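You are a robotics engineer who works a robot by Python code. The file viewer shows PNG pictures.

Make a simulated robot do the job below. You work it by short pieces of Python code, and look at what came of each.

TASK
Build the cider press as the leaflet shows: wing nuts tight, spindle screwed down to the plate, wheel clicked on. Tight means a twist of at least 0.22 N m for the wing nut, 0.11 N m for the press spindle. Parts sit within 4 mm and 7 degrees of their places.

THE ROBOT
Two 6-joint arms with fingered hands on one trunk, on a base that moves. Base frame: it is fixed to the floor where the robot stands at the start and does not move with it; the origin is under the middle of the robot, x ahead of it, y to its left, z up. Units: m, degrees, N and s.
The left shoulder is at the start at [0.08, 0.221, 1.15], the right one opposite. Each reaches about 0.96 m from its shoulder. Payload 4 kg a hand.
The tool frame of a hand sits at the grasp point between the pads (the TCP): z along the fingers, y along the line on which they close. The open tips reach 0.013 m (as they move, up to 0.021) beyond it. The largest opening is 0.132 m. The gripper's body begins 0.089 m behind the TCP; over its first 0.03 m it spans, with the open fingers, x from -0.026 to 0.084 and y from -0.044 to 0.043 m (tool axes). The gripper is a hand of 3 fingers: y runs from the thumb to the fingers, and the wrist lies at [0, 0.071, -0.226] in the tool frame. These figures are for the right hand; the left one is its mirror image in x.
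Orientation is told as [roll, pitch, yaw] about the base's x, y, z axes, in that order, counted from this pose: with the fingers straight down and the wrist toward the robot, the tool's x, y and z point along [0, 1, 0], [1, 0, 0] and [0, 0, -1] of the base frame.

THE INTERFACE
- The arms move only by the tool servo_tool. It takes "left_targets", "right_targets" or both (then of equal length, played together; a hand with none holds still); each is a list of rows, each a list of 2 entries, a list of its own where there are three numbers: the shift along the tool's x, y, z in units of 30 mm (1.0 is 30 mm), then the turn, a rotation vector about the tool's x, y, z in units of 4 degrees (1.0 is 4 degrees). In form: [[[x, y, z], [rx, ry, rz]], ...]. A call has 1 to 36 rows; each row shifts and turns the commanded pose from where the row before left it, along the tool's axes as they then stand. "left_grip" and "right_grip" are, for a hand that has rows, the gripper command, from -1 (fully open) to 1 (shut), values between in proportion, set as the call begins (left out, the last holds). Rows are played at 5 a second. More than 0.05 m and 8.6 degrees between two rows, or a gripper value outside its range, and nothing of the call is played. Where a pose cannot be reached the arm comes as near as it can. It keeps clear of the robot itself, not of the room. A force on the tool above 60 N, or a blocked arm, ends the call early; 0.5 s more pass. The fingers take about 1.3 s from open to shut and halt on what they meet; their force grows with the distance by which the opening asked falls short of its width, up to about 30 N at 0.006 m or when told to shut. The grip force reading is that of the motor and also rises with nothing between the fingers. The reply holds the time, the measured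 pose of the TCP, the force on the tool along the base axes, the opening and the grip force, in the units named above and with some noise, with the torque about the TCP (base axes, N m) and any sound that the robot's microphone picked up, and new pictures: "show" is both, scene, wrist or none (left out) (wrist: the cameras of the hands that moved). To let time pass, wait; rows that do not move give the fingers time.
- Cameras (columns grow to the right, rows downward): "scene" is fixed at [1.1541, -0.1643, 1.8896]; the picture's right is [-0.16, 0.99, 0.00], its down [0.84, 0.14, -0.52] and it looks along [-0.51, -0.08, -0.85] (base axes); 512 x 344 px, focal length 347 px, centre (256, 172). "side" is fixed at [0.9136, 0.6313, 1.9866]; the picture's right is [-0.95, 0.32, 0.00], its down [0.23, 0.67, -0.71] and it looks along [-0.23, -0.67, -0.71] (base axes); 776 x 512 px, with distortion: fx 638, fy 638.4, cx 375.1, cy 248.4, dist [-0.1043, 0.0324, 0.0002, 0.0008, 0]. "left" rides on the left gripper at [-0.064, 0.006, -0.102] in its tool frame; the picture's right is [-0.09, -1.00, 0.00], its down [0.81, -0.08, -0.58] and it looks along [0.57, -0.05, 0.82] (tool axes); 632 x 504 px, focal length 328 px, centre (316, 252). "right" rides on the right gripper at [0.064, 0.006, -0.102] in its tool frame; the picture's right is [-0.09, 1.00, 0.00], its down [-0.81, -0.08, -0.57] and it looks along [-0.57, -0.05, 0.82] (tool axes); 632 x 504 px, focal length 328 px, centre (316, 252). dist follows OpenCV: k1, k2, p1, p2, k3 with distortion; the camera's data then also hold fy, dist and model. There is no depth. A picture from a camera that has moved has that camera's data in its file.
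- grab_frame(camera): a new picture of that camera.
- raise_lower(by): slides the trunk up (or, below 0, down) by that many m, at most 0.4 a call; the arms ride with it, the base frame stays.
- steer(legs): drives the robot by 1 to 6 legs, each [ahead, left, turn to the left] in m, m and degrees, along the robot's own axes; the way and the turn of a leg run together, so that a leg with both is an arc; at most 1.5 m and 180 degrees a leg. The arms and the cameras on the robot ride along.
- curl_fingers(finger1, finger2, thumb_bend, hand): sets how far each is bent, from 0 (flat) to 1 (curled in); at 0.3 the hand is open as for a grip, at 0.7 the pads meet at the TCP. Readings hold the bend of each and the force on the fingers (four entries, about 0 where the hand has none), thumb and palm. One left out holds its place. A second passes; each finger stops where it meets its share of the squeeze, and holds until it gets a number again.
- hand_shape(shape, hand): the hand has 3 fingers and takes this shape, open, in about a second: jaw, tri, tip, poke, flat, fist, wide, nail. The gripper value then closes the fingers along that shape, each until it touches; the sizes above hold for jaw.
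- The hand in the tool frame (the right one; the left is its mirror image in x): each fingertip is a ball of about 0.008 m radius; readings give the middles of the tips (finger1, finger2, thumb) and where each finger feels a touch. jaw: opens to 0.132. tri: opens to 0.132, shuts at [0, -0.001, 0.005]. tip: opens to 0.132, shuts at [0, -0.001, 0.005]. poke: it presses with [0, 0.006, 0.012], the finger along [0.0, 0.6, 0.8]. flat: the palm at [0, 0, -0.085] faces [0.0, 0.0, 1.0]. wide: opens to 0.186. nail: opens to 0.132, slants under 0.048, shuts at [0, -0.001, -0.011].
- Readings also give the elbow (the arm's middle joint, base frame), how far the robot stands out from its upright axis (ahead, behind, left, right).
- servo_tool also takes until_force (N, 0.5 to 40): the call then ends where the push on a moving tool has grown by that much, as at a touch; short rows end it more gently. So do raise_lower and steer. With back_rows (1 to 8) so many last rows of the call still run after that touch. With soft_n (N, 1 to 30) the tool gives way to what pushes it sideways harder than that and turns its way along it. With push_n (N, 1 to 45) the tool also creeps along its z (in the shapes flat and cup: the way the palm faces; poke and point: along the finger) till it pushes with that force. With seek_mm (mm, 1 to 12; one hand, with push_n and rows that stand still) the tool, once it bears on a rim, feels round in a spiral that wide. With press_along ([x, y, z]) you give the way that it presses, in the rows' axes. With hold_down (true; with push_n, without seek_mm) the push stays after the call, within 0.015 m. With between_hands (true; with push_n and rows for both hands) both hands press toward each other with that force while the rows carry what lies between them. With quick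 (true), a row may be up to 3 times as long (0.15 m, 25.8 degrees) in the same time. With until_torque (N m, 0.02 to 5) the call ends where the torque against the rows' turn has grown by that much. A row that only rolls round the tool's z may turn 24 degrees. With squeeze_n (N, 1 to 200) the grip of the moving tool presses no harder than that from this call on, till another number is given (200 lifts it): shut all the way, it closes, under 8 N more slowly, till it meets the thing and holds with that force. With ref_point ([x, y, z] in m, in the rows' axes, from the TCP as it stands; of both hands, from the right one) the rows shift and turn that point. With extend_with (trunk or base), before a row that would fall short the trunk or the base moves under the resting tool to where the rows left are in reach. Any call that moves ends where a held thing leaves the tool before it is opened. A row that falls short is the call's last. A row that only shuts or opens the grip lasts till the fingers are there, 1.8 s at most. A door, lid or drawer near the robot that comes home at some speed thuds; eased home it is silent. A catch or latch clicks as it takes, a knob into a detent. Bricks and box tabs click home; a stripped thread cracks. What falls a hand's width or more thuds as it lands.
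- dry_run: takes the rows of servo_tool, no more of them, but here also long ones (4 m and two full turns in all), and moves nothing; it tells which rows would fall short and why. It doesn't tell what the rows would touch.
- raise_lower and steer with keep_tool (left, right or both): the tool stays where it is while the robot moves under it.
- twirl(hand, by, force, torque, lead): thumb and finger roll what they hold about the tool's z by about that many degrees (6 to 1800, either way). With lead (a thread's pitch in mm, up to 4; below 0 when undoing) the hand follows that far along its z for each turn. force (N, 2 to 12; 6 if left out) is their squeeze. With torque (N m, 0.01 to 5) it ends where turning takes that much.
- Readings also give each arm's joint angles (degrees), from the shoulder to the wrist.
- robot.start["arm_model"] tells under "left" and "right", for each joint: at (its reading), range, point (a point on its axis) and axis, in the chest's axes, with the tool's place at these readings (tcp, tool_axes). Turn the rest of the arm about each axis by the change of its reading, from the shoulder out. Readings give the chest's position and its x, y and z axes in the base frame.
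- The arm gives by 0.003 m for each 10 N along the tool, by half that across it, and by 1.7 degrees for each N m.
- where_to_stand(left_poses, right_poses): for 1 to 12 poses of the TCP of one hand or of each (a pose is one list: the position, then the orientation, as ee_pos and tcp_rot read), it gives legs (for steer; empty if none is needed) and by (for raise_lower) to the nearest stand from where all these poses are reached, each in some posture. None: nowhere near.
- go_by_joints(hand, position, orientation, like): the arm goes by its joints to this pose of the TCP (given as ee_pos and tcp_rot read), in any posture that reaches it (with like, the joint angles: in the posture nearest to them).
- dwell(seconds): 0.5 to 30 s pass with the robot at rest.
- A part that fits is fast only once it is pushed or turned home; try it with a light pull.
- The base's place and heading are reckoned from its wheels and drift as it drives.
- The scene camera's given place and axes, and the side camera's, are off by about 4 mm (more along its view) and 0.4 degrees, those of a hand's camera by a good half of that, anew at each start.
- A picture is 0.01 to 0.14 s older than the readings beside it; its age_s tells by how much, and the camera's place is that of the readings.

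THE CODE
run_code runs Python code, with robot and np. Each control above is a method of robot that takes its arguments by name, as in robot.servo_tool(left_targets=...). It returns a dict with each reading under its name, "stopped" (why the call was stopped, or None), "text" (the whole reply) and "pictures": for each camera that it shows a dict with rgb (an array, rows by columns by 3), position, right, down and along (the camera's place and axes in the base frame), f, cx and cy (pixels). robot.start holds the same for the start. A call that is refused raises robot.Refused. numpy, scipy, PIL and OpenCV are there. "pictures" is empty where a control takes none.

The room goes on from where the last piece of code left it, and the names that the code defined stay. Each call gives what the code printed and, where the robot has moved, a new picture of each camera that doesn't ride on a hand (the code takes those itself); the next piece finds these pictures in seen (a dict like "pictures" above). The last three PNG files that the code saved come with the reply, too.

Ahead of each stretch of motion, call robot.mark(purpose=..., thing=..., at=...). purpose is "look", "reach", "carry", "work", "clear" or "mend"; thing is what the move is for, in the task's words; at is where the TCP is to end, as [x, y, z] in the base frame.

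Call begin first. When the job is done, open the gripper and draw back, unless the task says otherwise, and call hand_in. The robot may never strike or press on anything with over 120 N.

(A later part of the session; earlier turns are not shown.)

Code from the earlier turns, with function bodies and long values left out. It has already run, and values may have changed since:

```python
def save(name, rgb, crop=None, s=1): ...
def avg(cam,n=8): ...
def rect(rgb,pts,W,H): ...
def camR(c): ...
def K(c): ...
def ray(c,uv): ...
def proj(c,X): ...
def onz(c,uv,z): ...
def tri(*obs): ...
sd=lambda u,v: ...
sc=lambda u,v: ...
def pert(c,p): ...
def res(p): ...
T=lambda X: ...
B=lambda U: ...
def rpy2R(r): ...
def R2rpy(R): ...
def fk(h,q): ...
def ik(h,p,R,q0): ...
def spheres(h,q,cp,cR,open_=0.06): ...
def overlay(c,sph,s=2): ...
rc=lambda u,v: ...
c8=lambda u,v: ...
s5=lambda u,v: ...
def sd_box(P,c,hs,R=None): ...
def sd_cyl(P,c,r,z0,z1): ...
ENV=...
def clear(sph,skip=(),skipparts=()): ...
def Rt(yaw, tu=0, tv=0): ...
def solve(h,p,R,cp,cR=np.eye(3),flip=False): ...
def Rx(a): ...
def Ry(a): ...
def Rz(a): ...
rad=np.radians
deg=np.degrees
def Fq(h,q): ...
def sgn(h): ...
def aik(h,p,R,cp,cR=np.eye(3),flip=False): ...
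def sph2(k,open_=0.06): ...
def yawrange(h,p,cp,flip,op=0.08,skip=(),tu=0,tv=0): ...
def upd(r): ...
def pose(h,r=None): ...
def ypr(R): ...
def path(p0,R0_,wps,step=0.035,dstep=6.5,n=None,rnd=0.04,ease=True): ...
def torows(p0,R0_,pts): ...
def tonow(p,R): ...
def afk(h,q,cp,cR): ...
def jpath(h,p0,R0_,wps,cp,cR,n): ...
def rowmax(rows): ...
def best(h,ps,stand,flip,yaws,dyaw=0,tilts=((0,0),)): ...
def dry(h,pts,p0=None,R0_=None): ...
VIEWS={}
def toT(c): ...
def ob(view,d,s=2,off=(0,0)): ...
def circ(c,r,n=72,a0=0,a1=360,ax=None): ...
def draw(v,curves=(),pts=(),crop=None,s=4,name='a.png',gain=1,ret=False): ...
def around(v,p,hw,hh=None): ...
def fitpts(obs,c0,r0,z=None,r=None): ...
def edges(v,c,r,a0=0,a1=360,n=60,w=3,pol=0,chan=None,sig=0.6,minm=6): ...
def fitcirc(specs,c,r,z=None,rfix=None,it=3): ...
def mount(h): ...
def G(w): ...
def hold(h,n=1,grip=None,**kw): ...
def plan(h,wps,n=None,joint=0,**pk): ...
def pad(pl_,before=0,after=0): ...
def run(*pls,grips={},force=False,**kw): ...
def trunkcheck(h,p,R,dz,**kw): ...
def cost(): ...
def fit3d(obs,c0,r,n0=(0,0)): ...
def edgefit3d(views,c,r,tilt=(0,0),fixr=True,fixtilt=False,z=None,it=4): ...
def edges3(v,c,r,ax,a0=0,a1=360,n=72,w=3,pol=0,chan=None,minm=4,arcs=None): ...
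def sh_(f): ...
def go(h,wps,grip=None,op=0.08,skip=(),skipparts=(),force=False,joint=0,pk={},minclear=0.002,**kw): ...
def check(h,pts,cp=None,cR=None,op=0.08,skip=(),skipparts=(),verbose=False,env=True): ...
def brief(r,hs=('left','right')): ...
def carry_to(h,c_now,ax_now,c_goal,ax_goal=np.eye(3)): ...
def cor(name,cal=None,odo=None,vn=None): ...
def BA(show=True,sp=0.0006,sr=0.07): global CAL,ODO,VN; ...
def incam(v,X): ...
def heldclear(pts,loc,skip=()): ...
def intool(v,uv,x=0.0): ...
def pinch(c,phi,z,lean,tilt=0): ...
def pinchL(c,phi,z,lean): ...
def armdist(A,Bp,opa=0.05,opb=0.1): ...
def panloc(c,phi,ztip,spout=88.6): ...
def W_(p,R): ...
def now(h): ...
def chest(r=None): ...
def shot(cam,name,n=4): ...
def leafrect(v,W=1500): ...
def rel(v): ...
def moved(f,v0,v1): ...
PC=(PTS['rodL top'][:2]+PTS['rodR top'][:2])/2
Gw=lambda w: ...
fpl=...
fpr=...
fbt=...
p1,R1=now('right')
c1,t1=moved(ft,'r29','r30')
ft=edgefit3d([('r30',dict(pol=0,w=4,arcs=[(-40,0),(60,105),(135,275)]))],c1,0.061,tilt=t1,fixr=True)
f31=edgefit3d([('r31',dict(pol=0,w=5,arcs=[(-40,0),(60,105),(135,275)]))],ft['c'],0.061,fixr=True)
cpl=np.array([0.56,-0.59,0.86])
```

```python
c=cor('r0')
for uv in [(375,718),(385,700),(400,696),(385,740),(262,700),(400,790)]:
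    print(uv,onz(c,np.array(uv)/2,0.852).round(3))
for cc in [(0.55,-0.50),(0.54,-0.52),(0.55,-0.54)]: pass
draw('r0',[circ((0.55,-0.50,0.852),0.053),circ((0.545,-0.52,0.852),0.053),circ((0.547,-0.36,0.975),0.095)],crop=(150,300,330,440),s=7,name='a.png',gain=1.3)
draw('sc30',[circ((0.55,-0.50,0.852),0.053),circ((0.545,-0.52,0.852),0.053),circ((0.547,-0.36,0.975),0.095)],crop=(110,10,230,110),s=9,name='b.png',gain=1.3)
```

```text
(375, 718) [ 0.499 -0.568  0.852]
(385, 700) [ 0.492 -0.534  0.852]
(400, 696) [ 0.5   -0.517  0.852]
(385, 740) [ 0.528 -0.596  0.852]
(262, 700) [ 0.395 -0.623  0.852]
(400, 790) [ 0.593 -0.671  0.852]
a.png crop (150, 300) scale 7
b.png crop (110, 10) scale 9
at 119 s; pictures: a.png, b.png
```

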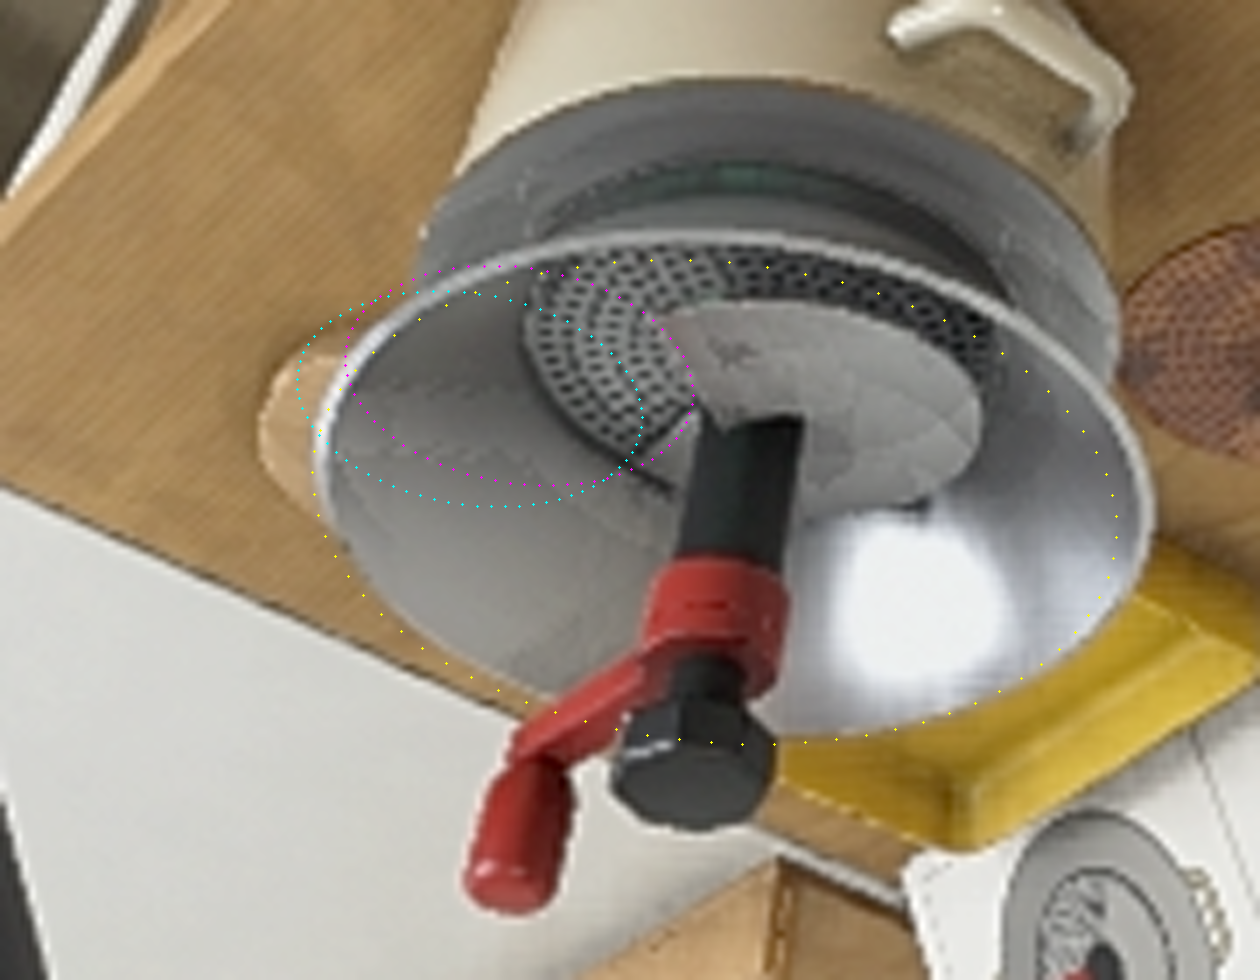

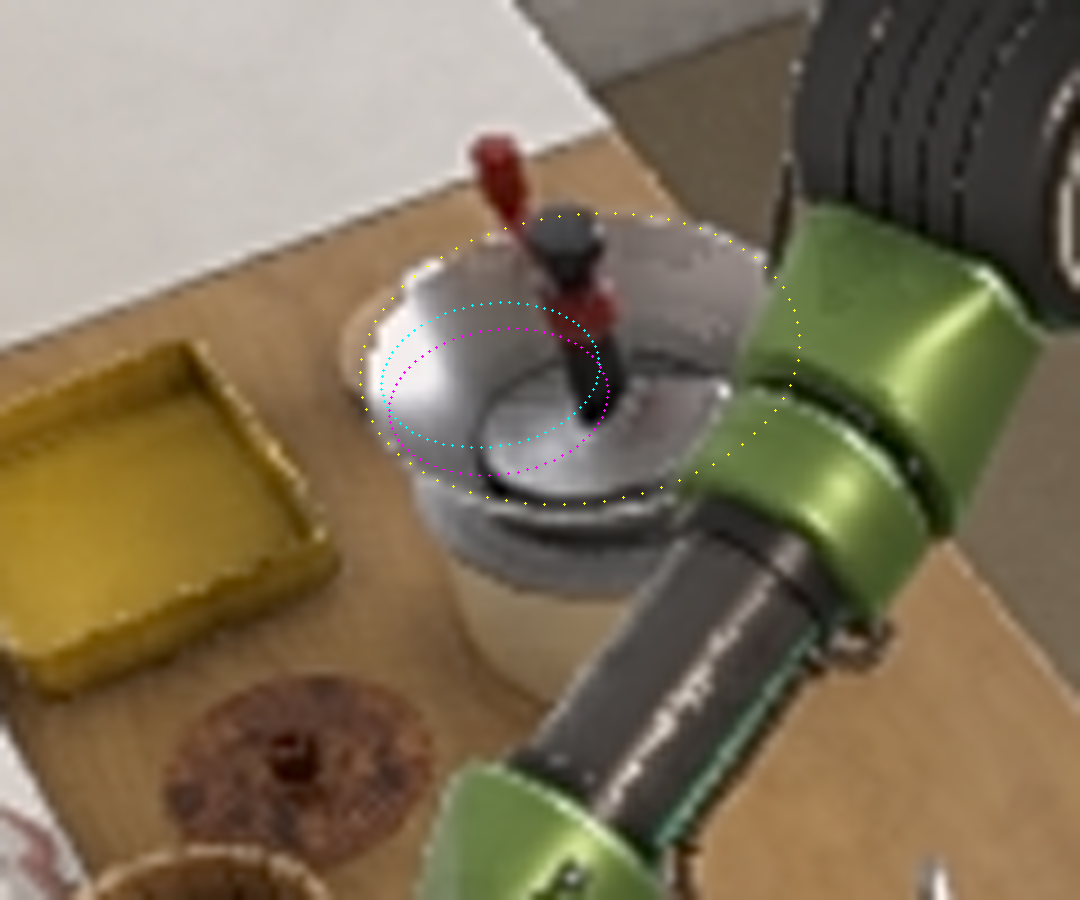

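```python
ENV['mill']=lambda P:np.minimum(sd_cyl(P,(0.549,-0.352),0.102,0.83,0.978),np.minimum(sd_cyl(P,(0.547,-0.355),0.022,0.83,1.048),sd_cyl(P,(0.547,-0.43),0.02,0.97,1.045)))
cp,cR=chest(); CP=np.array([0.555,-0.555])
for yaw in [-120,-135,-150,-165,-180]:
    for z in (0.875,1.0,1.13):
        k=aik('right',np.r_[CP,z],Rt(yaw),cp,cR,True); print(yaw,z,k['q'].round(),round(k['m']),clear(sph2(k,0.06)))
p0,R0_=now('right')
wA=[(p0+[0,0,0.05],R0_),(p0+[0,0,0.075],Rt(-66))]; ptsA=path(p0,R0_,wA,n=4); check('right',ptsA,op=0.138,skip=('basket',))
wB=[((0.62,0.18,1.15),Rt(-76)),((0.62,0.05,1.16),Rt(-90)),((0.63,-0.2,1.14),Rt(-118)),((0.59,-0.45,1.11),Rt(-145)),((0.56,-0.555,1.08),Rt(-155)),(np.r_[CP,0.99],Rt(-155))]
ptsB=path(*ptsA[-1],wB,step=0.045); check('right',ptsB,op=0.07,verbose=True)
```

```text
-120 0.875 [  60.   29.    0.   46. -146.   97. -123.] 18 (0.041, 'table', 'fing')
-120 1.0 [  60.   25.    0.   74. -142.  116. -108.] -1 (0.062, 'mill', 'fing')
-120 1.13 [  60.   29.    0.   89. -133.  130.  -93.] -15 (0.101, 'mill', 'fing')
-135 0.875 [  61.   25.    0.   53. -142.   91. -110.] 22 (0.041, 'table', 'fing')
-135 1.0 [  61.   22.    0.   78. -139.  108.  -96.] 7 (0.07, 'mill', 'fing')
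-135 1.13 [  61.   27.    0.   93. -133.  122.  -81.] -7 (0.107, 'mill', 'fing')
-150 0.875 [  61.   21.    0.   59. -140.   83.  -98.] 24 (0.041, 'table', 'fing')
-150 1.0 [  61.   19.    0.   83. -139.  100.  -83.] 15 (0.079, 'mill', 'fing')
-150 1.13 [  61.   24.    0.   97. -135.  114.  -69.] 1 (0.114, 'mill', 'fing')
-165 0.875 [  61.   17.    0.   64. -140.   75.  -85.] 24 (0.041, 'table', 'fing')
-165 1.0 [  61.   16.    0.   87. -141.   91.  -71.] 23 (0.088, 'mill', 'fing')
-165 1.13 [  61.   22.    0.  101. -139.  107.  -58.] 8 (0.122, 'mill', 'fing')
-180 0.875 [  60.   14.    0.   68. -142.   66.  -71.] 22 (0.041, 'table', 'fing')
-180 1.0 [  60.   13.    0.   91. -146.   83.  -58.] 18 (0.084, 'mill', 'fing')
-180 1.13 [  60.   19.    0.  105. -145.  100.  -47.] 15 (0.117, 'mill', 'fing')
right rows 4 margin 11 max dq 4 clear (0.019, 'rods', 'fing', 3) q end [ -37.   20.    0.   98. -140.  104.  -62.]
0 [0.616 0.197 1.117] [ -36.   20.    0.  101. -140.  105.  -58.] 10 (0.033, 'rods', 'fing')
1 [0.619 0.174 1.142] [ -34.   20.    0.  107. -141.  107.  -52.] 8 (0.019, 'rods', 'fing')
2 [0.62  0.137 1.153] [ -30.   17.    0.  113. -141.  109.  -49.] 6 (0.022, 'rods', 'fing')
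3 [0.62  0.093 1.157] [ -25.   14.    0.  118. -140.  110.  -48.] 5 (0.035, 'rods', 'fing')
4 [0.62  0.049 1.158] [ -20.   12.    0.  122. -139.  112.  -47.] 3 (0.027, 'rods', 'fing')
5 [0.622 0.005 1.156] [ -13.    9.    0.  125. -138.  113.  -48.] 2 (0.048, 'rods', 'fing')
6 [ 0.624 -0.038  1.153] [  -7.    8.    0.  126. -138.  114.  -49.] 1 (0.086, 'rods', 'fing')
7 [ 0.625 -0.082  1.149] [  -0.    6.    0.  127. -137.  114.  -50.] 1 (0.128, 'rods', 'fing')
8 [ 0.627 -0.126  1.146] [   7.    6.    0.  127. -136.  115.  -52.] 0 (0.172, 'rods', 'fing')
9 [ 0.629 -0.17   1.142] [  14.    6.    0.  126. -136.  115.  -53.] 0 (0.155, 'mill', 'fing')
10 [ 0.627 -0.213  1.138] [  20.    6.    0.  125. -135.  115.  -55.] 0 (0.121, 'mill', 'fing')
11 [ 0.621 -0.257  1.133] [  27.    6.    0.  124. -135.  116.  -57.] -1 (0.09, 'mill', 'fing')
12 [ 0.614 -0.3    1.128] [  33.    7.    0.  122. -135.  116.  -59.] -1 (0.069, 'mill', 'fing')
13 [ 0.607 -0.343  1.123] [  39.    9.    0.  119. -135.  115.  -61.] 0 (0.061, 'mill', 'fing')
14 [ 0.6   -0.386  1.118] [  44.   11.    0.  115. -135.  114.  -62.] 1 (0.059, 'mill', 'fing')
15 [ 0.593 -0.429  1.112] [  49.   13.    0.  111. -136.  113.  -64.] 2 (0.053, 'mill', 'fing')
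16 [ 0.584 -0.471  1.104] [  53.   15.    0.  106. -136.  111.  -66.] 4 (0.055, 'mill', 'fing')
17 [ 0.572 -0.512  1.092] [  57.   18.    0.  100. -137.  109.  -68.] 6 (0.071, 'mill', 'fing')
18 [ 0.563 -0.544  1.073] [  60.   19.    0.   94. -138.  106.  -71.] 9 (0.083, 'mill', 'fing')
19 [ 0.558 -0.555  1.038] [  61.   19.    0.   89. -139.  101.  -75.] 14 (0.088, 'mill', 'fing')
20 [ 0.556 -0.555  1.005] [  61.   18.    0.   85. -140.   98.  -79.] 17 (0.082, 'mill', 'fing')
21 [ 0.555 -0.555  0.99 ] [  61.   18.    0.   83. -140.   96.  -80.] 19 (0.079, 'mill', 'fing')
right rows 22 margin -1 max dq 7 clear (0.019, 'rods', 'fing', 1) q end [  61.   18.    0.   83. -140.   96.  -80.]
at 119 s; pictures: none, as the robot has not moved
```

```python
r=upd(robot.raise_lower(by=0.05)); brief(r)
robot.mark(purpose='reach',thing='pressing plate',at=list(B(np.r_[CP,0.88])))
wB=[((0.617,0.205,1.125),Rt(-70)),((0.62,0.16,1.16),Rt(-82)),((0.625,0.03,1.16),Rt(-102)),((0.63,-0.2,1.13),Rt(-128)),((0.59,-0.45,1.10),Rt(-152)),((0.56,-0.555,1.07),Rt(-158)),(np.r_[CP,0.985],Rt(-158))]
r=go('right',wB,grip=Gw(0.06),op=0.10,pk=dict(step=0.045))
shot('right','r32')
draw('r32',[circ(np.r_[CP,0.852],0.053)],s=2,name='a.png',gain=1.3)
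```

```text
left T [0.6597 0.4136 1.2359] [  0.3   0.3 149.6] F [0.8 0.1 0. ] M [ 0.029 -0.012  0.03 ] w 0.0777 gf 0.0 q [  25   14    0  126   35 -110  145]
right T [0.6121 0.2038 1.0723] [ -0.3   0.  -60.1] F [0.3 0.5 0.2] M [ 0.015 -0.013 -0.01 ] w 0.1365 gf 0.0 q [ -37   18    0   89 -140   98  -74]
right rows 24 margin 11 max dq 7 clear (0.017, 'rods', 'fing', 2) q end [  61.   17.    0.   74. -140.   87.  -84.]
right T [ 0.5541 -0.5549  0.9854] [  -0.1   -0.4 -158. ] F [-0.  -0.6 -0.3] M [-0.002  0.028  0.02 ] w 0.0597 gf 0.1 q [  62   17    0   75 -140   88  -84]
  at [ 0.5538 -0.5555  0.9846] [  -0.03   -0.34 -157.96] err mm [-1.2 -0.5 -0.4]
a.png crop (0, 0) scale 2
at 126 s; pictures: scene, side, a.png
```

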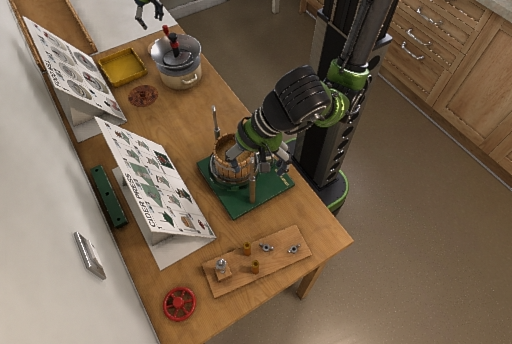

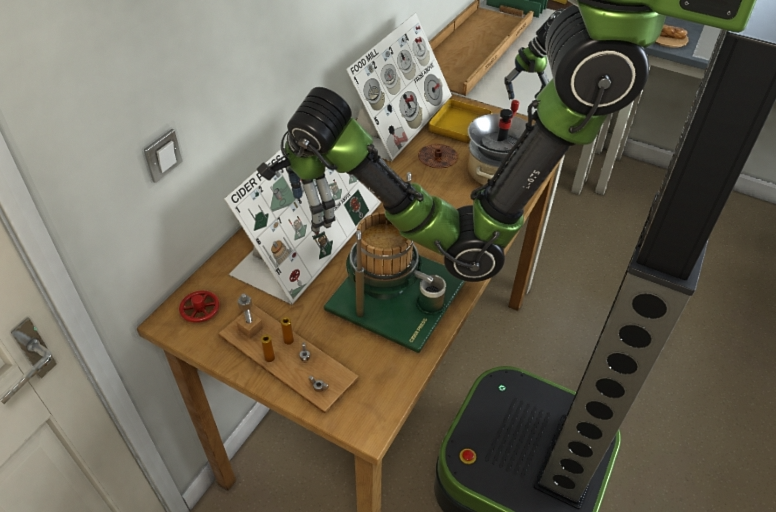

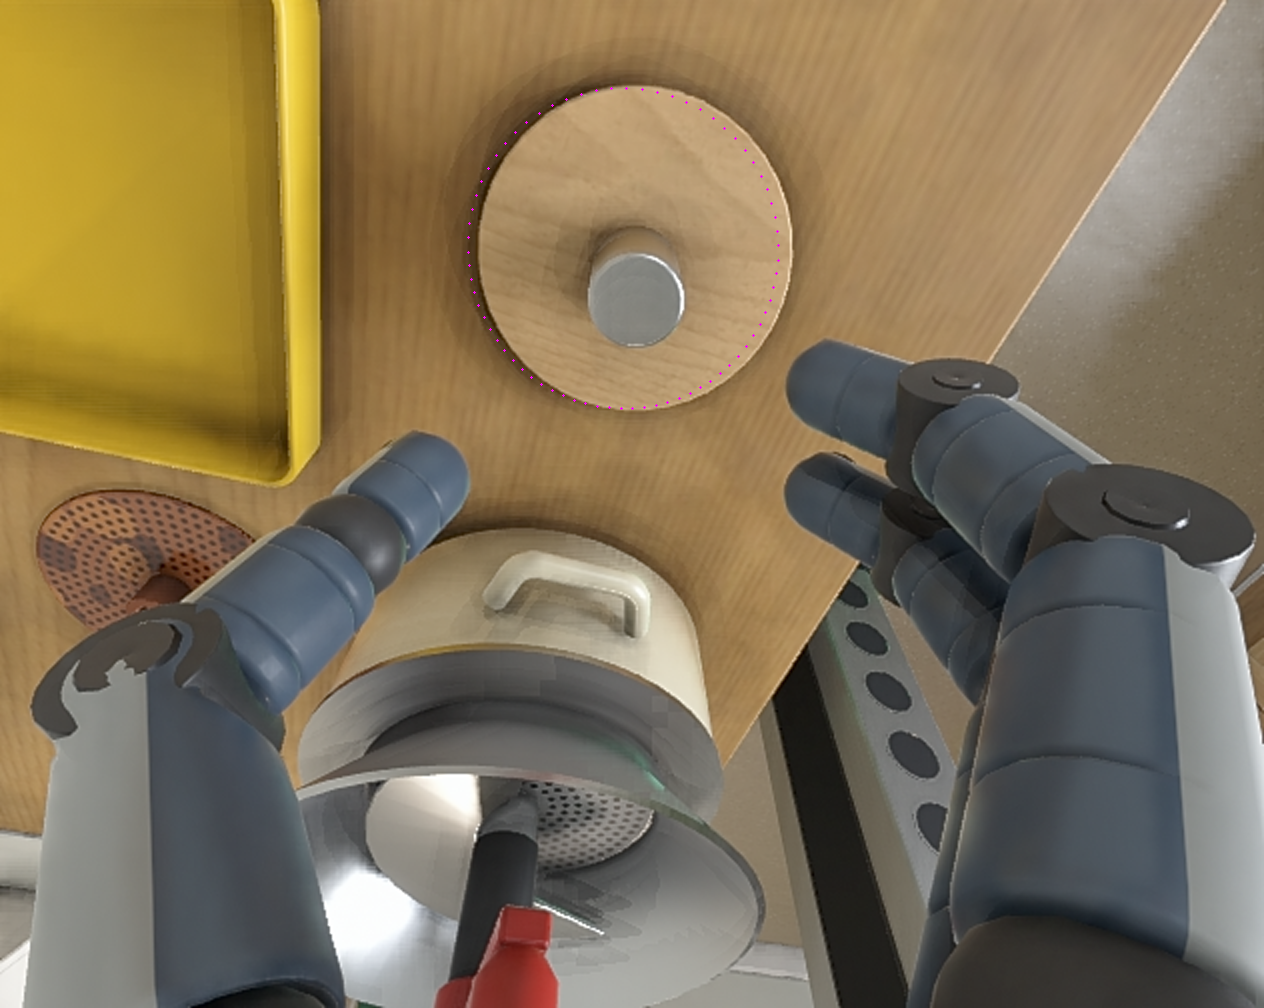

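```python
c=cor('r32'); x=onz(c,np.array([636,247])/2,0.852); print(x)
for z in (0.848,0.852,0.856):
    f=edgefit3d([('r32',dict(pol=0,w=8))],np.r_[0.551,-0.556,z],0.054,fixr=False,fixtilt=True,z=z); print(f['c'],f['r'],f['rms'])
fpl_=edgefit3d([('r32',dict(pol=0,w=3)),('r0',dict(pol=-1,w=4,arcs=[(150,230)]))],np.r_[0.551,-0.556,0.852],0.0535,fixr=False,fixtilt=True); print(fpl_)
for z in (0.885,0.89,0.895,0.9):
    x=onz(c,np.array([637,299])/2,z); f=edgefit3d([('r32',dict(pol=0,w=3))],x,0.014,fixr=False,fixtilt=True,z=z); print(f['c'],f['r'],f['rms'])
draw('r32',[circ(fpl_['c'],fpl_['r']),circ(fpl_['c'],0.0135)],crop=(225,30,410,220),s=6,name='a.png',gain=1.2)
draw('r0',[circ(fpl_['c'],fpl_['r']),circ(np.r_[fpl_['c'][:2],0.84],fpl_['r'])],crop=(170,335,230,385),s=14,name='b.png',gain=1.2)
```

```text
[ 0.5531 -0.5635  0.852 ]
[ 0.5506 -0.555   0.848 ] 0.05469 0.1
[ 0.551  -0.5561  0.852 ] 0.05376 0.1
[ 0.5513 -0.5571  0.856 ] 0.05283 0.1
{'c': array([ 0.5506, -0.5551,  0.8482]), 'ax': array([[1., 0., 0.],
       [0., 1., 0.],
       [0., 0., 1.]]), 'tilt': array([0., 0.]), 'r': 0.05463, 'rms': 0.1, 'n': [72, 16]}
[ 0.5512 -0.5555  0.885 ] 0.01452 0.3
[ 0.5517 -0.5571  0.89  ] 0.01417 0.28
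[ 0.5522 -0.5586  0.895 ] 0.0138 0.28
[ 0.5527 -0.5602  0.9   ] 0.01343 0.3
a.png crop (225, 30) scale 6
b.png crop (170, 335) scale 14
at 126 s; pictures: a.png, b.png
```

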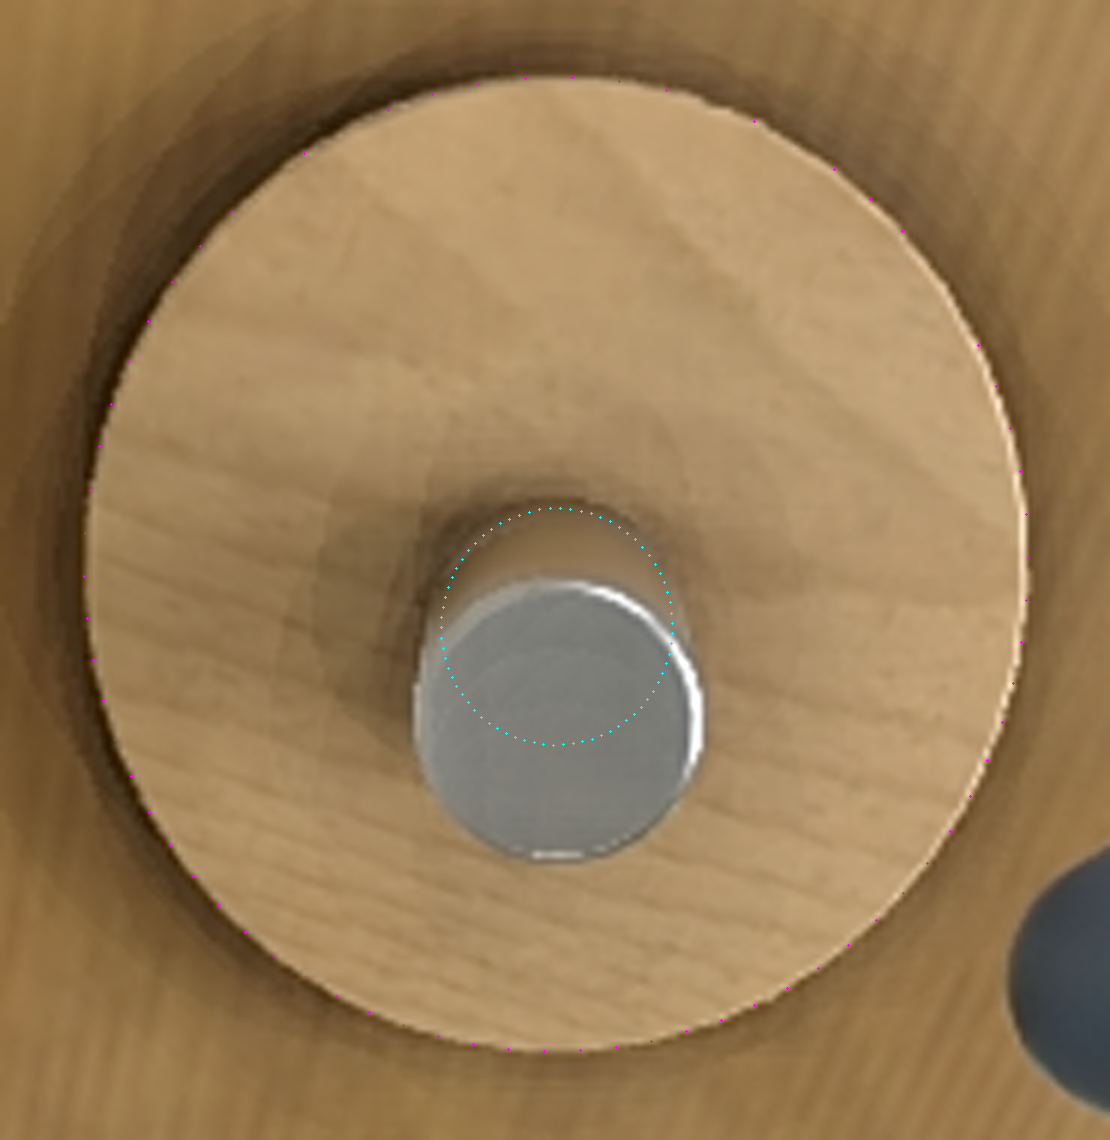

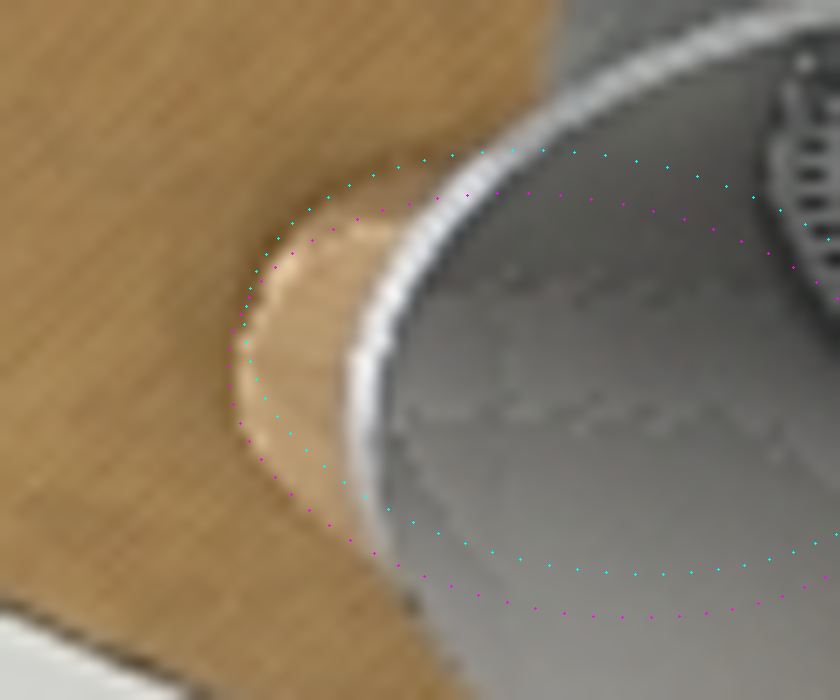

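```python
CP=np.array([0.551,-0.556])
r=go('right',[(np.r_[CP,0.93],Rt(-158)),(np.r_[CP,0.874],Rt(-158))],grip=Gw(0.048),op=0.06)
shot('right','r33')
fa=edgefit3d([('r32',dict(pol=0,w=3)),('r33',dict(pol=0,w=7,arcs=[(-130,-10),(60,160)]))],np.r_[CP,0.851],0.054,fixr=False,fixtilt=True); print(fa['c'],fa['r'],fa['rms'])
fb_=edgefit3d([('r32',dict(pol=0,w=2)),('r33',dict(pol=0,w=6))],np.r_[CP,0.886],0.0144,fixr=False,fixtilt=True); print(fb_['c'],fb_['r'],fb_['rms'])
draw('r33',[circ(fa['c'],fa['r']),circ(fb_['c'],fb_['r'])],s=2,name='a.png',gain=1.2)
```

```text
right rows 5 margin 24 max dq 8 clear (0.04, 'table', 'fing', 4) q end [  62.   23.    0.   47. -137.   71.  -98.]
right T [ 0.5496 -0.5566  0.872 ] [  -0.1    0.4 -158. ] F [-0.9  0.3  0.8] M [ 0.014  0.001 -0.02 ] w 0.0479 gf 0.0 q [  62   23    0   48 -137   71  -99]
  at [ 0.5522 -0.5555  0.8739] [  -0.04    0.38 -157.99] err mm [ 1.2  0.5 -0.1]
[ 0.5512 -0.5556  0.8503] 0.05421 0.41
[ 0.5522 -0.5556  0.8854] 0.0143 0.59
a.png crop (0, 0) scale 2
at 128 s; pictures: scene, side, a.png
```

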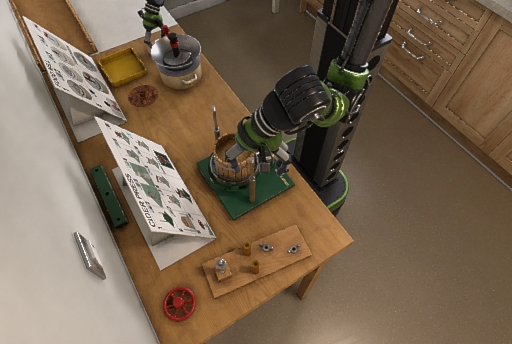

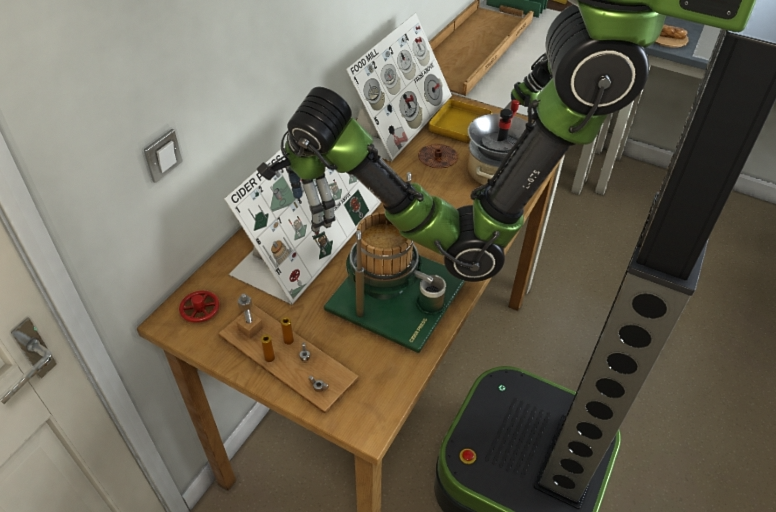

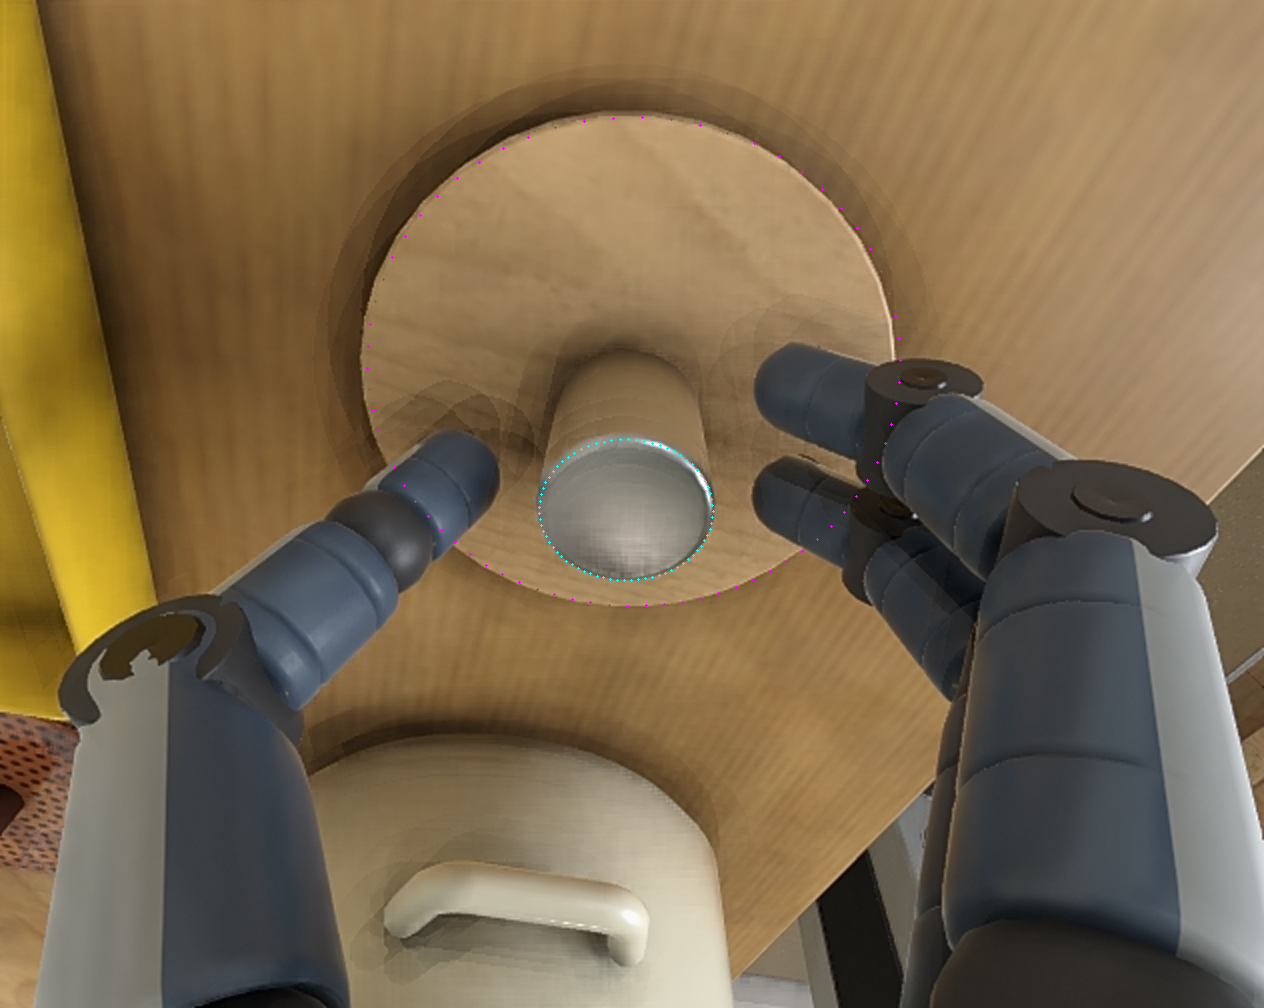

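```python
r=hold('right',1,grip=1.0); print(r['right_finger forces'],r['right_fingertips'])
shot('right','r34')
f34=edgefit3d([('r34',dict(pol=0,w=7,arcs=[(-140,-5),(70,150)]))],fa['c'],0.054,fixr=True); print(f34['c'],f34['tilt'],f34['rms'])
b34=edgefit3d([('r34',dict(pol=0,w=6))],fb_['c'],0.0143,fixr=True,fixtilt=True); print(b34['c'],b34['rms'])
p1,R1=now('right')
loc=[(R1.T@(x-p1),0.002) for z in (0,-0.011) for x in circ(f34['c']+[0,0,z],0.054,24)]
pg,Rg=carry_to('right',f34['c'],np.eye(3),np.r_[0.6143,0.209,1.057],Rz(rad(158-65)))
wps=[(p1+[0.002,-0.002,0.07],R1),((0.62,-0.535,1.03),Rt(-150)),((0.705,-0.36,1.08),Rt(-133)),((0.725,-0.02,1.095),Rt(-100)),((0.715,0.12,1.095),Rt(-84)),((0.68,0.197,1.09),Rt(-73)),(pg,Rg)]
pts=path(p1,R1,wps,step=0.042); w0=check('right',pts,op=0.03); w=heldclear(pts[1:],loc); heldclear(pts[1:],loc,skip=('basket','table')); print(pg,ypr(Rg))
```

```text
right T [ 0.5498 -0.5563  0.8718] [   0.     0.2 -158. ] F [-0.4  0.6  0.8] M [-0.062  0.081 -0.01 ] w 0.0232 gf 29.9 q [  62   22    0   48 -137   71  -99]
[14.6, 15.1, 0.1, 0.0, 28.7, 0.0] [[0.0118, 0.0178, 0.0047], [-0.0114, 0.017, 0.0049], [-0.0002, -0.0194, 0.0032]]
[ 0.5518 -0.5563  0.851 ] [ 1.3 -0.2] 0.19
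[ 0.5517 -0.5571  0.8872] 0.19
right rows 26 margin 16 max dq 10 clear (0.032, 'basket', 'fing', 25) q end [ -37.   18.    0.   90. -141.   96.  -69.]
held clear (0.01, 'basket', 'held', 24)
held clear (0.031, 'mill', 'held', 4)
[0.6132 0.2095 1.0797] [ -0.02   0.3  -65.  ]
at 129 s; pictures: scene, side
```

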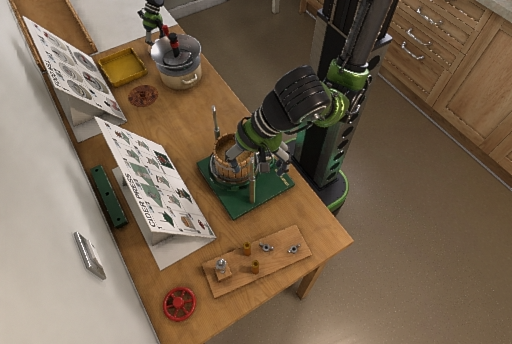

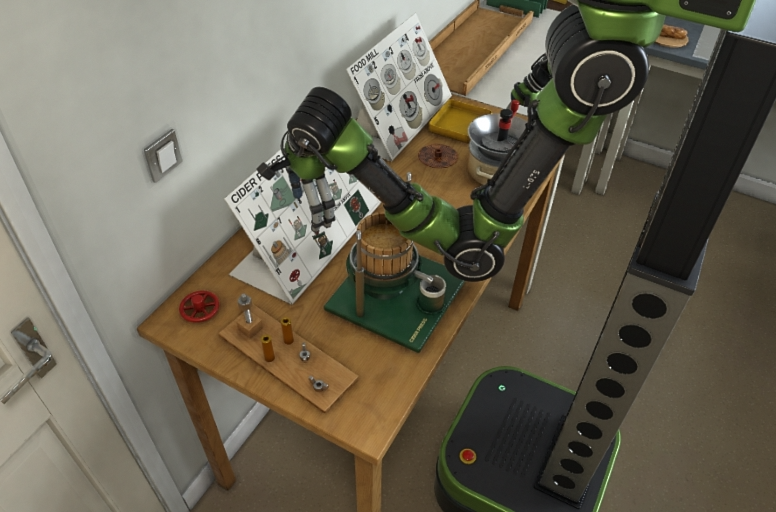

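```python
robot.mark(purpose='carry',thing='pressing plate',at=list(B(np.r_[PC,1.04])))
r=go('right',wps,op=0.03,pk=dict(step=0.042))
shot('right','r35'); shot('left','l27'); c1,t1=moved(f34,'r34','r35')
f35=edgefit3d([('r35',dict(pol=0,w=4,arcs=[(-47,88),(163,243)]))],c1,0.054,tilt=t1,fixr=True); print(c1,deg(t1),f35['c'],f35['tilt'],f35['rms'])
cur=[circ(f35['c'],0.054,180,ax=f35['ax']),circ([0.6143,0.209,1.034],0.061,180),circ([0.6143,0.209,1.034],0.055,180)]
draw('r35',cur,crop=(130,0,500,340),s=4,name='a.png',gain=1.2); draw('l27',cur,crop=around('l27',np.r_[PC,1.04],70),s=8,name='b.png',gain=1.2)
```

```text
right rows 26 margin 16 max dq 10 clear (0.032, 'basket', 'fing', 25) q end [ -37.   18.    0.   90. -141.   96.  -69.]
right T [0.6125 0.2089 1.0814] [ -0.1   0.4 -65.1] F [-0.3 -0.1 -2.2] M [-0.027 -0.03  -0.02 ] w 0.0228 gf 30.1 q [ -37   17    0   91 -140   96  -69]
  at [0.6141 0.2096 1.0807] [ -0.06   0.37 -64.99] err mm [0.9 0.1 1. ]
[0.6152 0.2091 1.058 ] [0.1453 1.3752] [0.6154 0.2097 1.0574] [1.5 2.6] 0.28
a.png crop (130, 0) scale 4
b.png crop (283, 220) scale 8
at 136 s; pictures: scene, side, a.png, b.png
```

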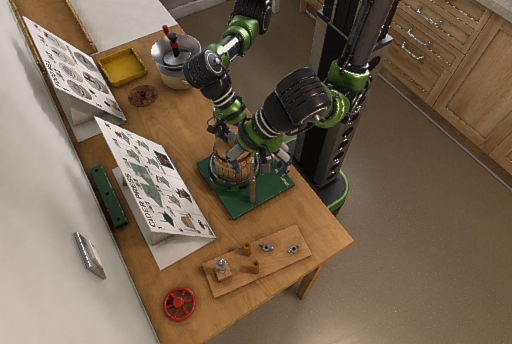

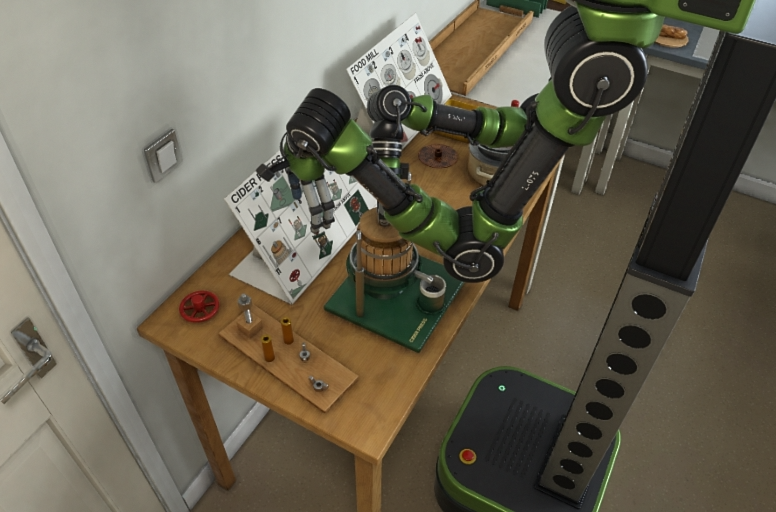

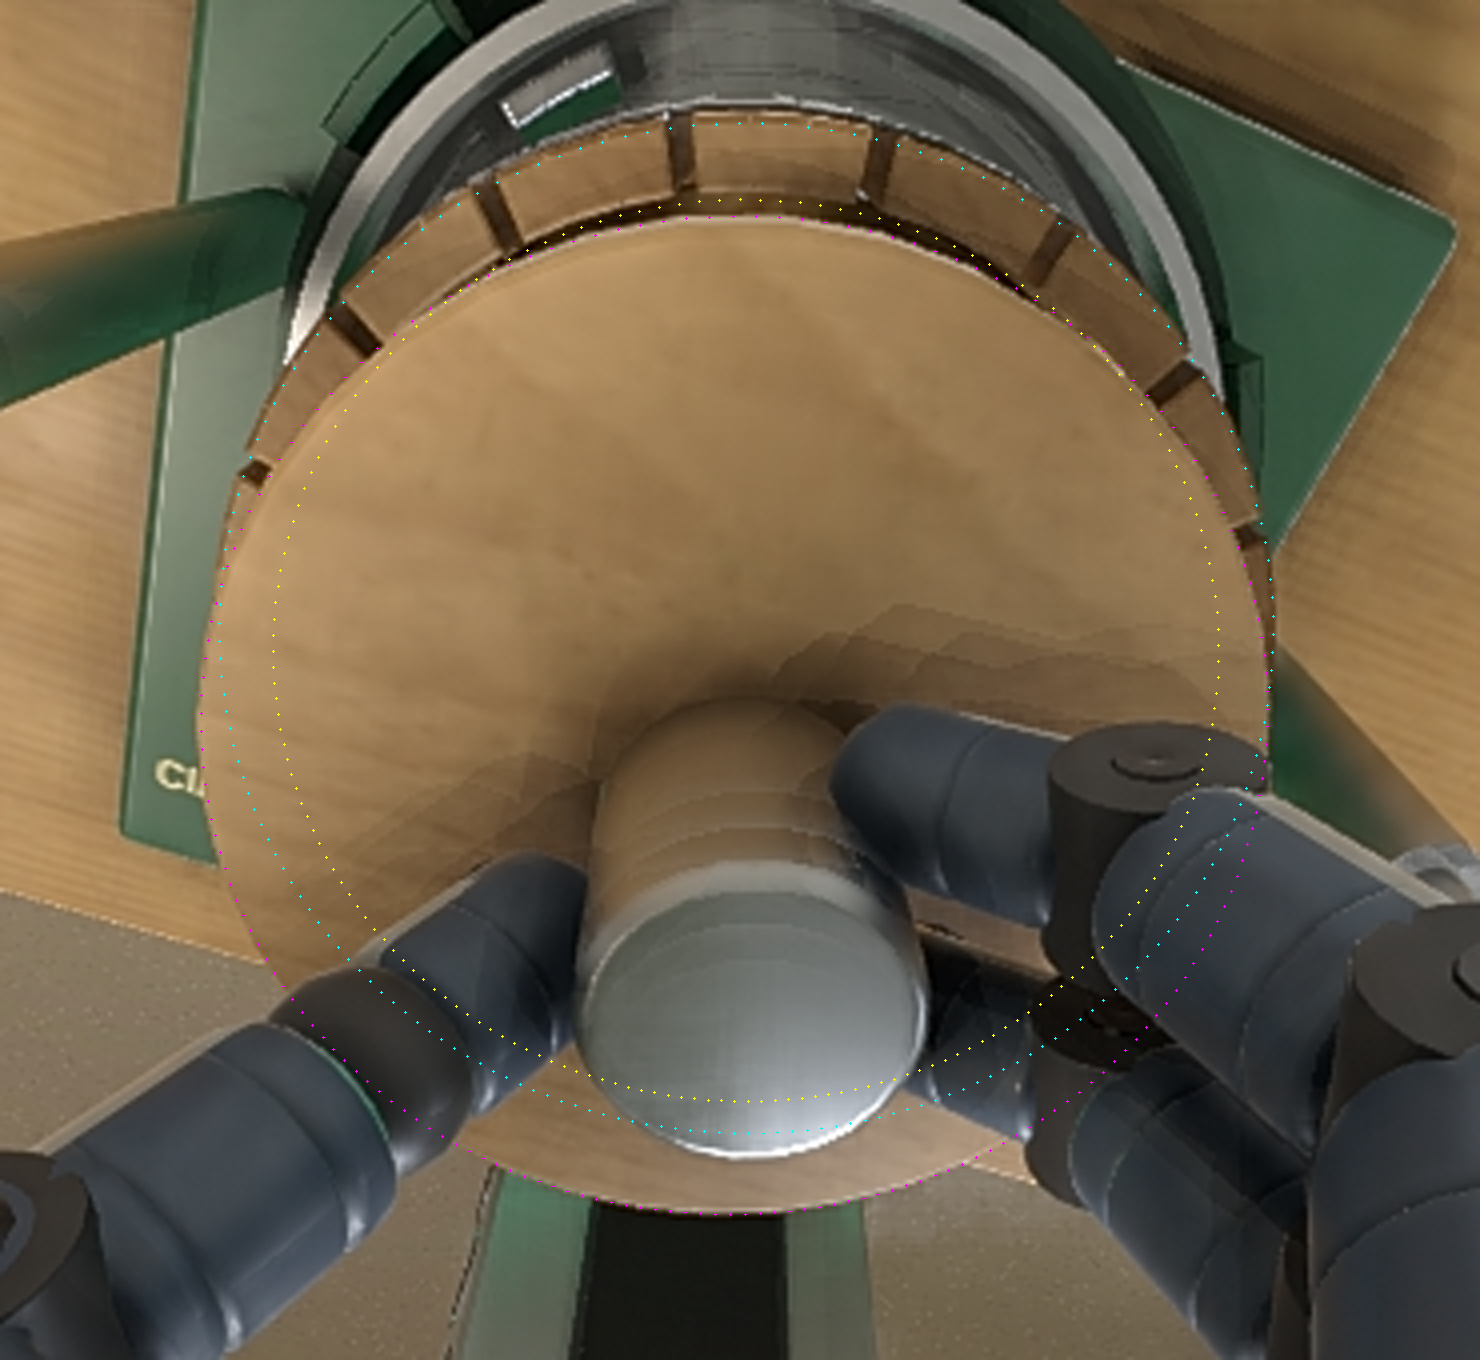

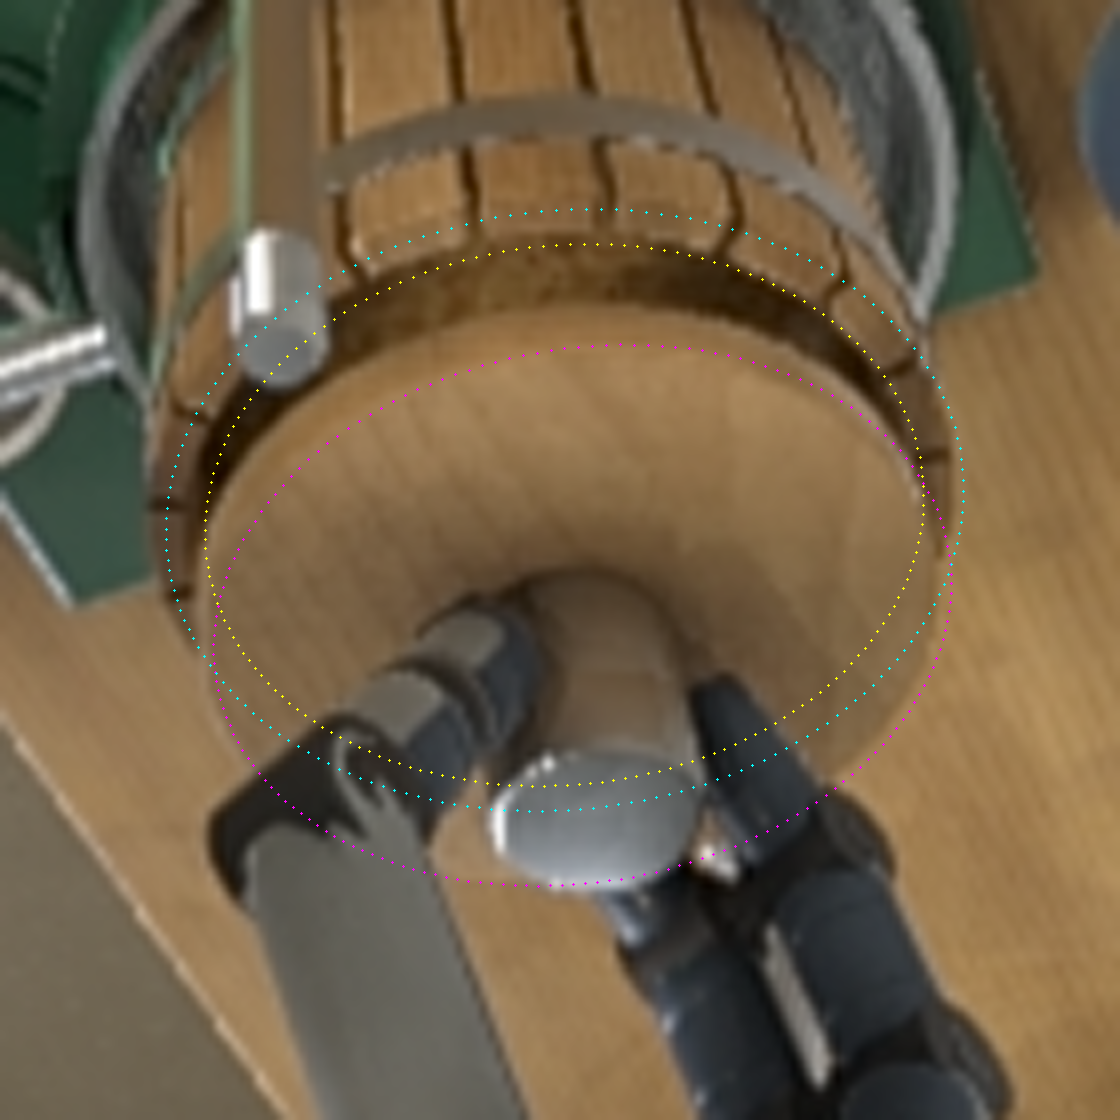

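```python
br=edgefit3d([('r35',dict(pol=1,chan=[1,0,-0.6],w=4,arcs=[(0,50)])),('r35',dict(pol=0,w=3,arcs=[(-40,-5),(60,95)]))],[0.6143,0.209,1.034],0.061,fixr=True,fixtilt=True,z=1.034)
br_i=edgefit3d([('r35',dict(pol=1,w=4,arcs=[(0,50)]))],[0.6143,0.209,1.034],0.055,fixr=True,fixtilt=True,z=1.034)
br2=edgefit3d([('r35',dict(pol=-1,chan=[1,0,-0.8],minm=2,w=4,arcs=[(-45,100)]))],[0.6143,0.209,1.034],0.061,fixr=True,fixtilt=True,z=1.034)
print('basket r',br['c'],br_i['c'],br2['c'],br2['rms'],br2['n'])
bl=edgefit3d([('l27',dict(pol=1,w=3,arcs=[(10,100),(130,170)]))],[0.6125,0.209,1.034],0.055,fixr=True,fixtilt=True,z=1.034); print('basket l',bl['c'],bl['rms'])
pl_=edgefit3d([('l27',dict(pol=-1,w=3,arcs=[(20,160)]))],[0.613,0.2097,1.0465],0.054,fixr=True,fixtilt=True,tilt=rad(np.array([0.5,1.0])),z=1.0465); print('plate bottom l',pl_['c'],pl_['rms'])
pt_=edgefit3d([('l27',dict(pol=0,w=3,minm=2,arcs=[(-50,-5),(175,215)]))],[0.613,0.2097,1.0574],0.054,fixr=True,fixtilt=True,tilt=rad(np.array([0.5,1.0])),z=1.0574); print('plate top l',pt_['c'],pt_['rms'])
b35=edgefit3d([('r35',dict(pol=0,w=5))],moved(b34,'r34','r35')[0],0.0143,fixr=True,fixtilt=True); print('boss',moved(b34,'r34','r35')[0],b35['c'],b35['rms'])
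draw('r35',[circ(f35['c'],0.054,180,ax=f35['ax']),circ(br2['c'],0.061,180),circ(br2['c'],0.055,180)],crop=(160,10,470,200),s=5,name='a.png',gain=1.2)
draw('l27',[circ(pl_['c'],0.054,180,ax=pl_['ax']),circ(bl['c'],0.061,180),circ(bl['c'],0.055,180),circ(pt_['c'],0.054,180,ax=pl_['ax'])],crop=around('l27',np.r_[PC,1.04],60),s=9,name='b.png',gain=1.2)
```

```text
basket r [0.6157 0.2093 1.034 ] [0.6148 0.2093 1.034 ] [0.6151 0.2095 1.034 ] 0.22 [27]
basket l [0.613  0.2119 1.034 ] 0.11
plate bottom l [0.6127 0.2096 1.0465] 0.21
plate top l [0.6143 0.2127 1.0574] 0.13
boss [0.616  0.209  1.0943] [0.6177 0.2094 1.0952] 0.58
a.png crop (160, 10) scale 5
b.png crop (293, 230) scale 9
at 136 s; pictures: a.png, b.png
```

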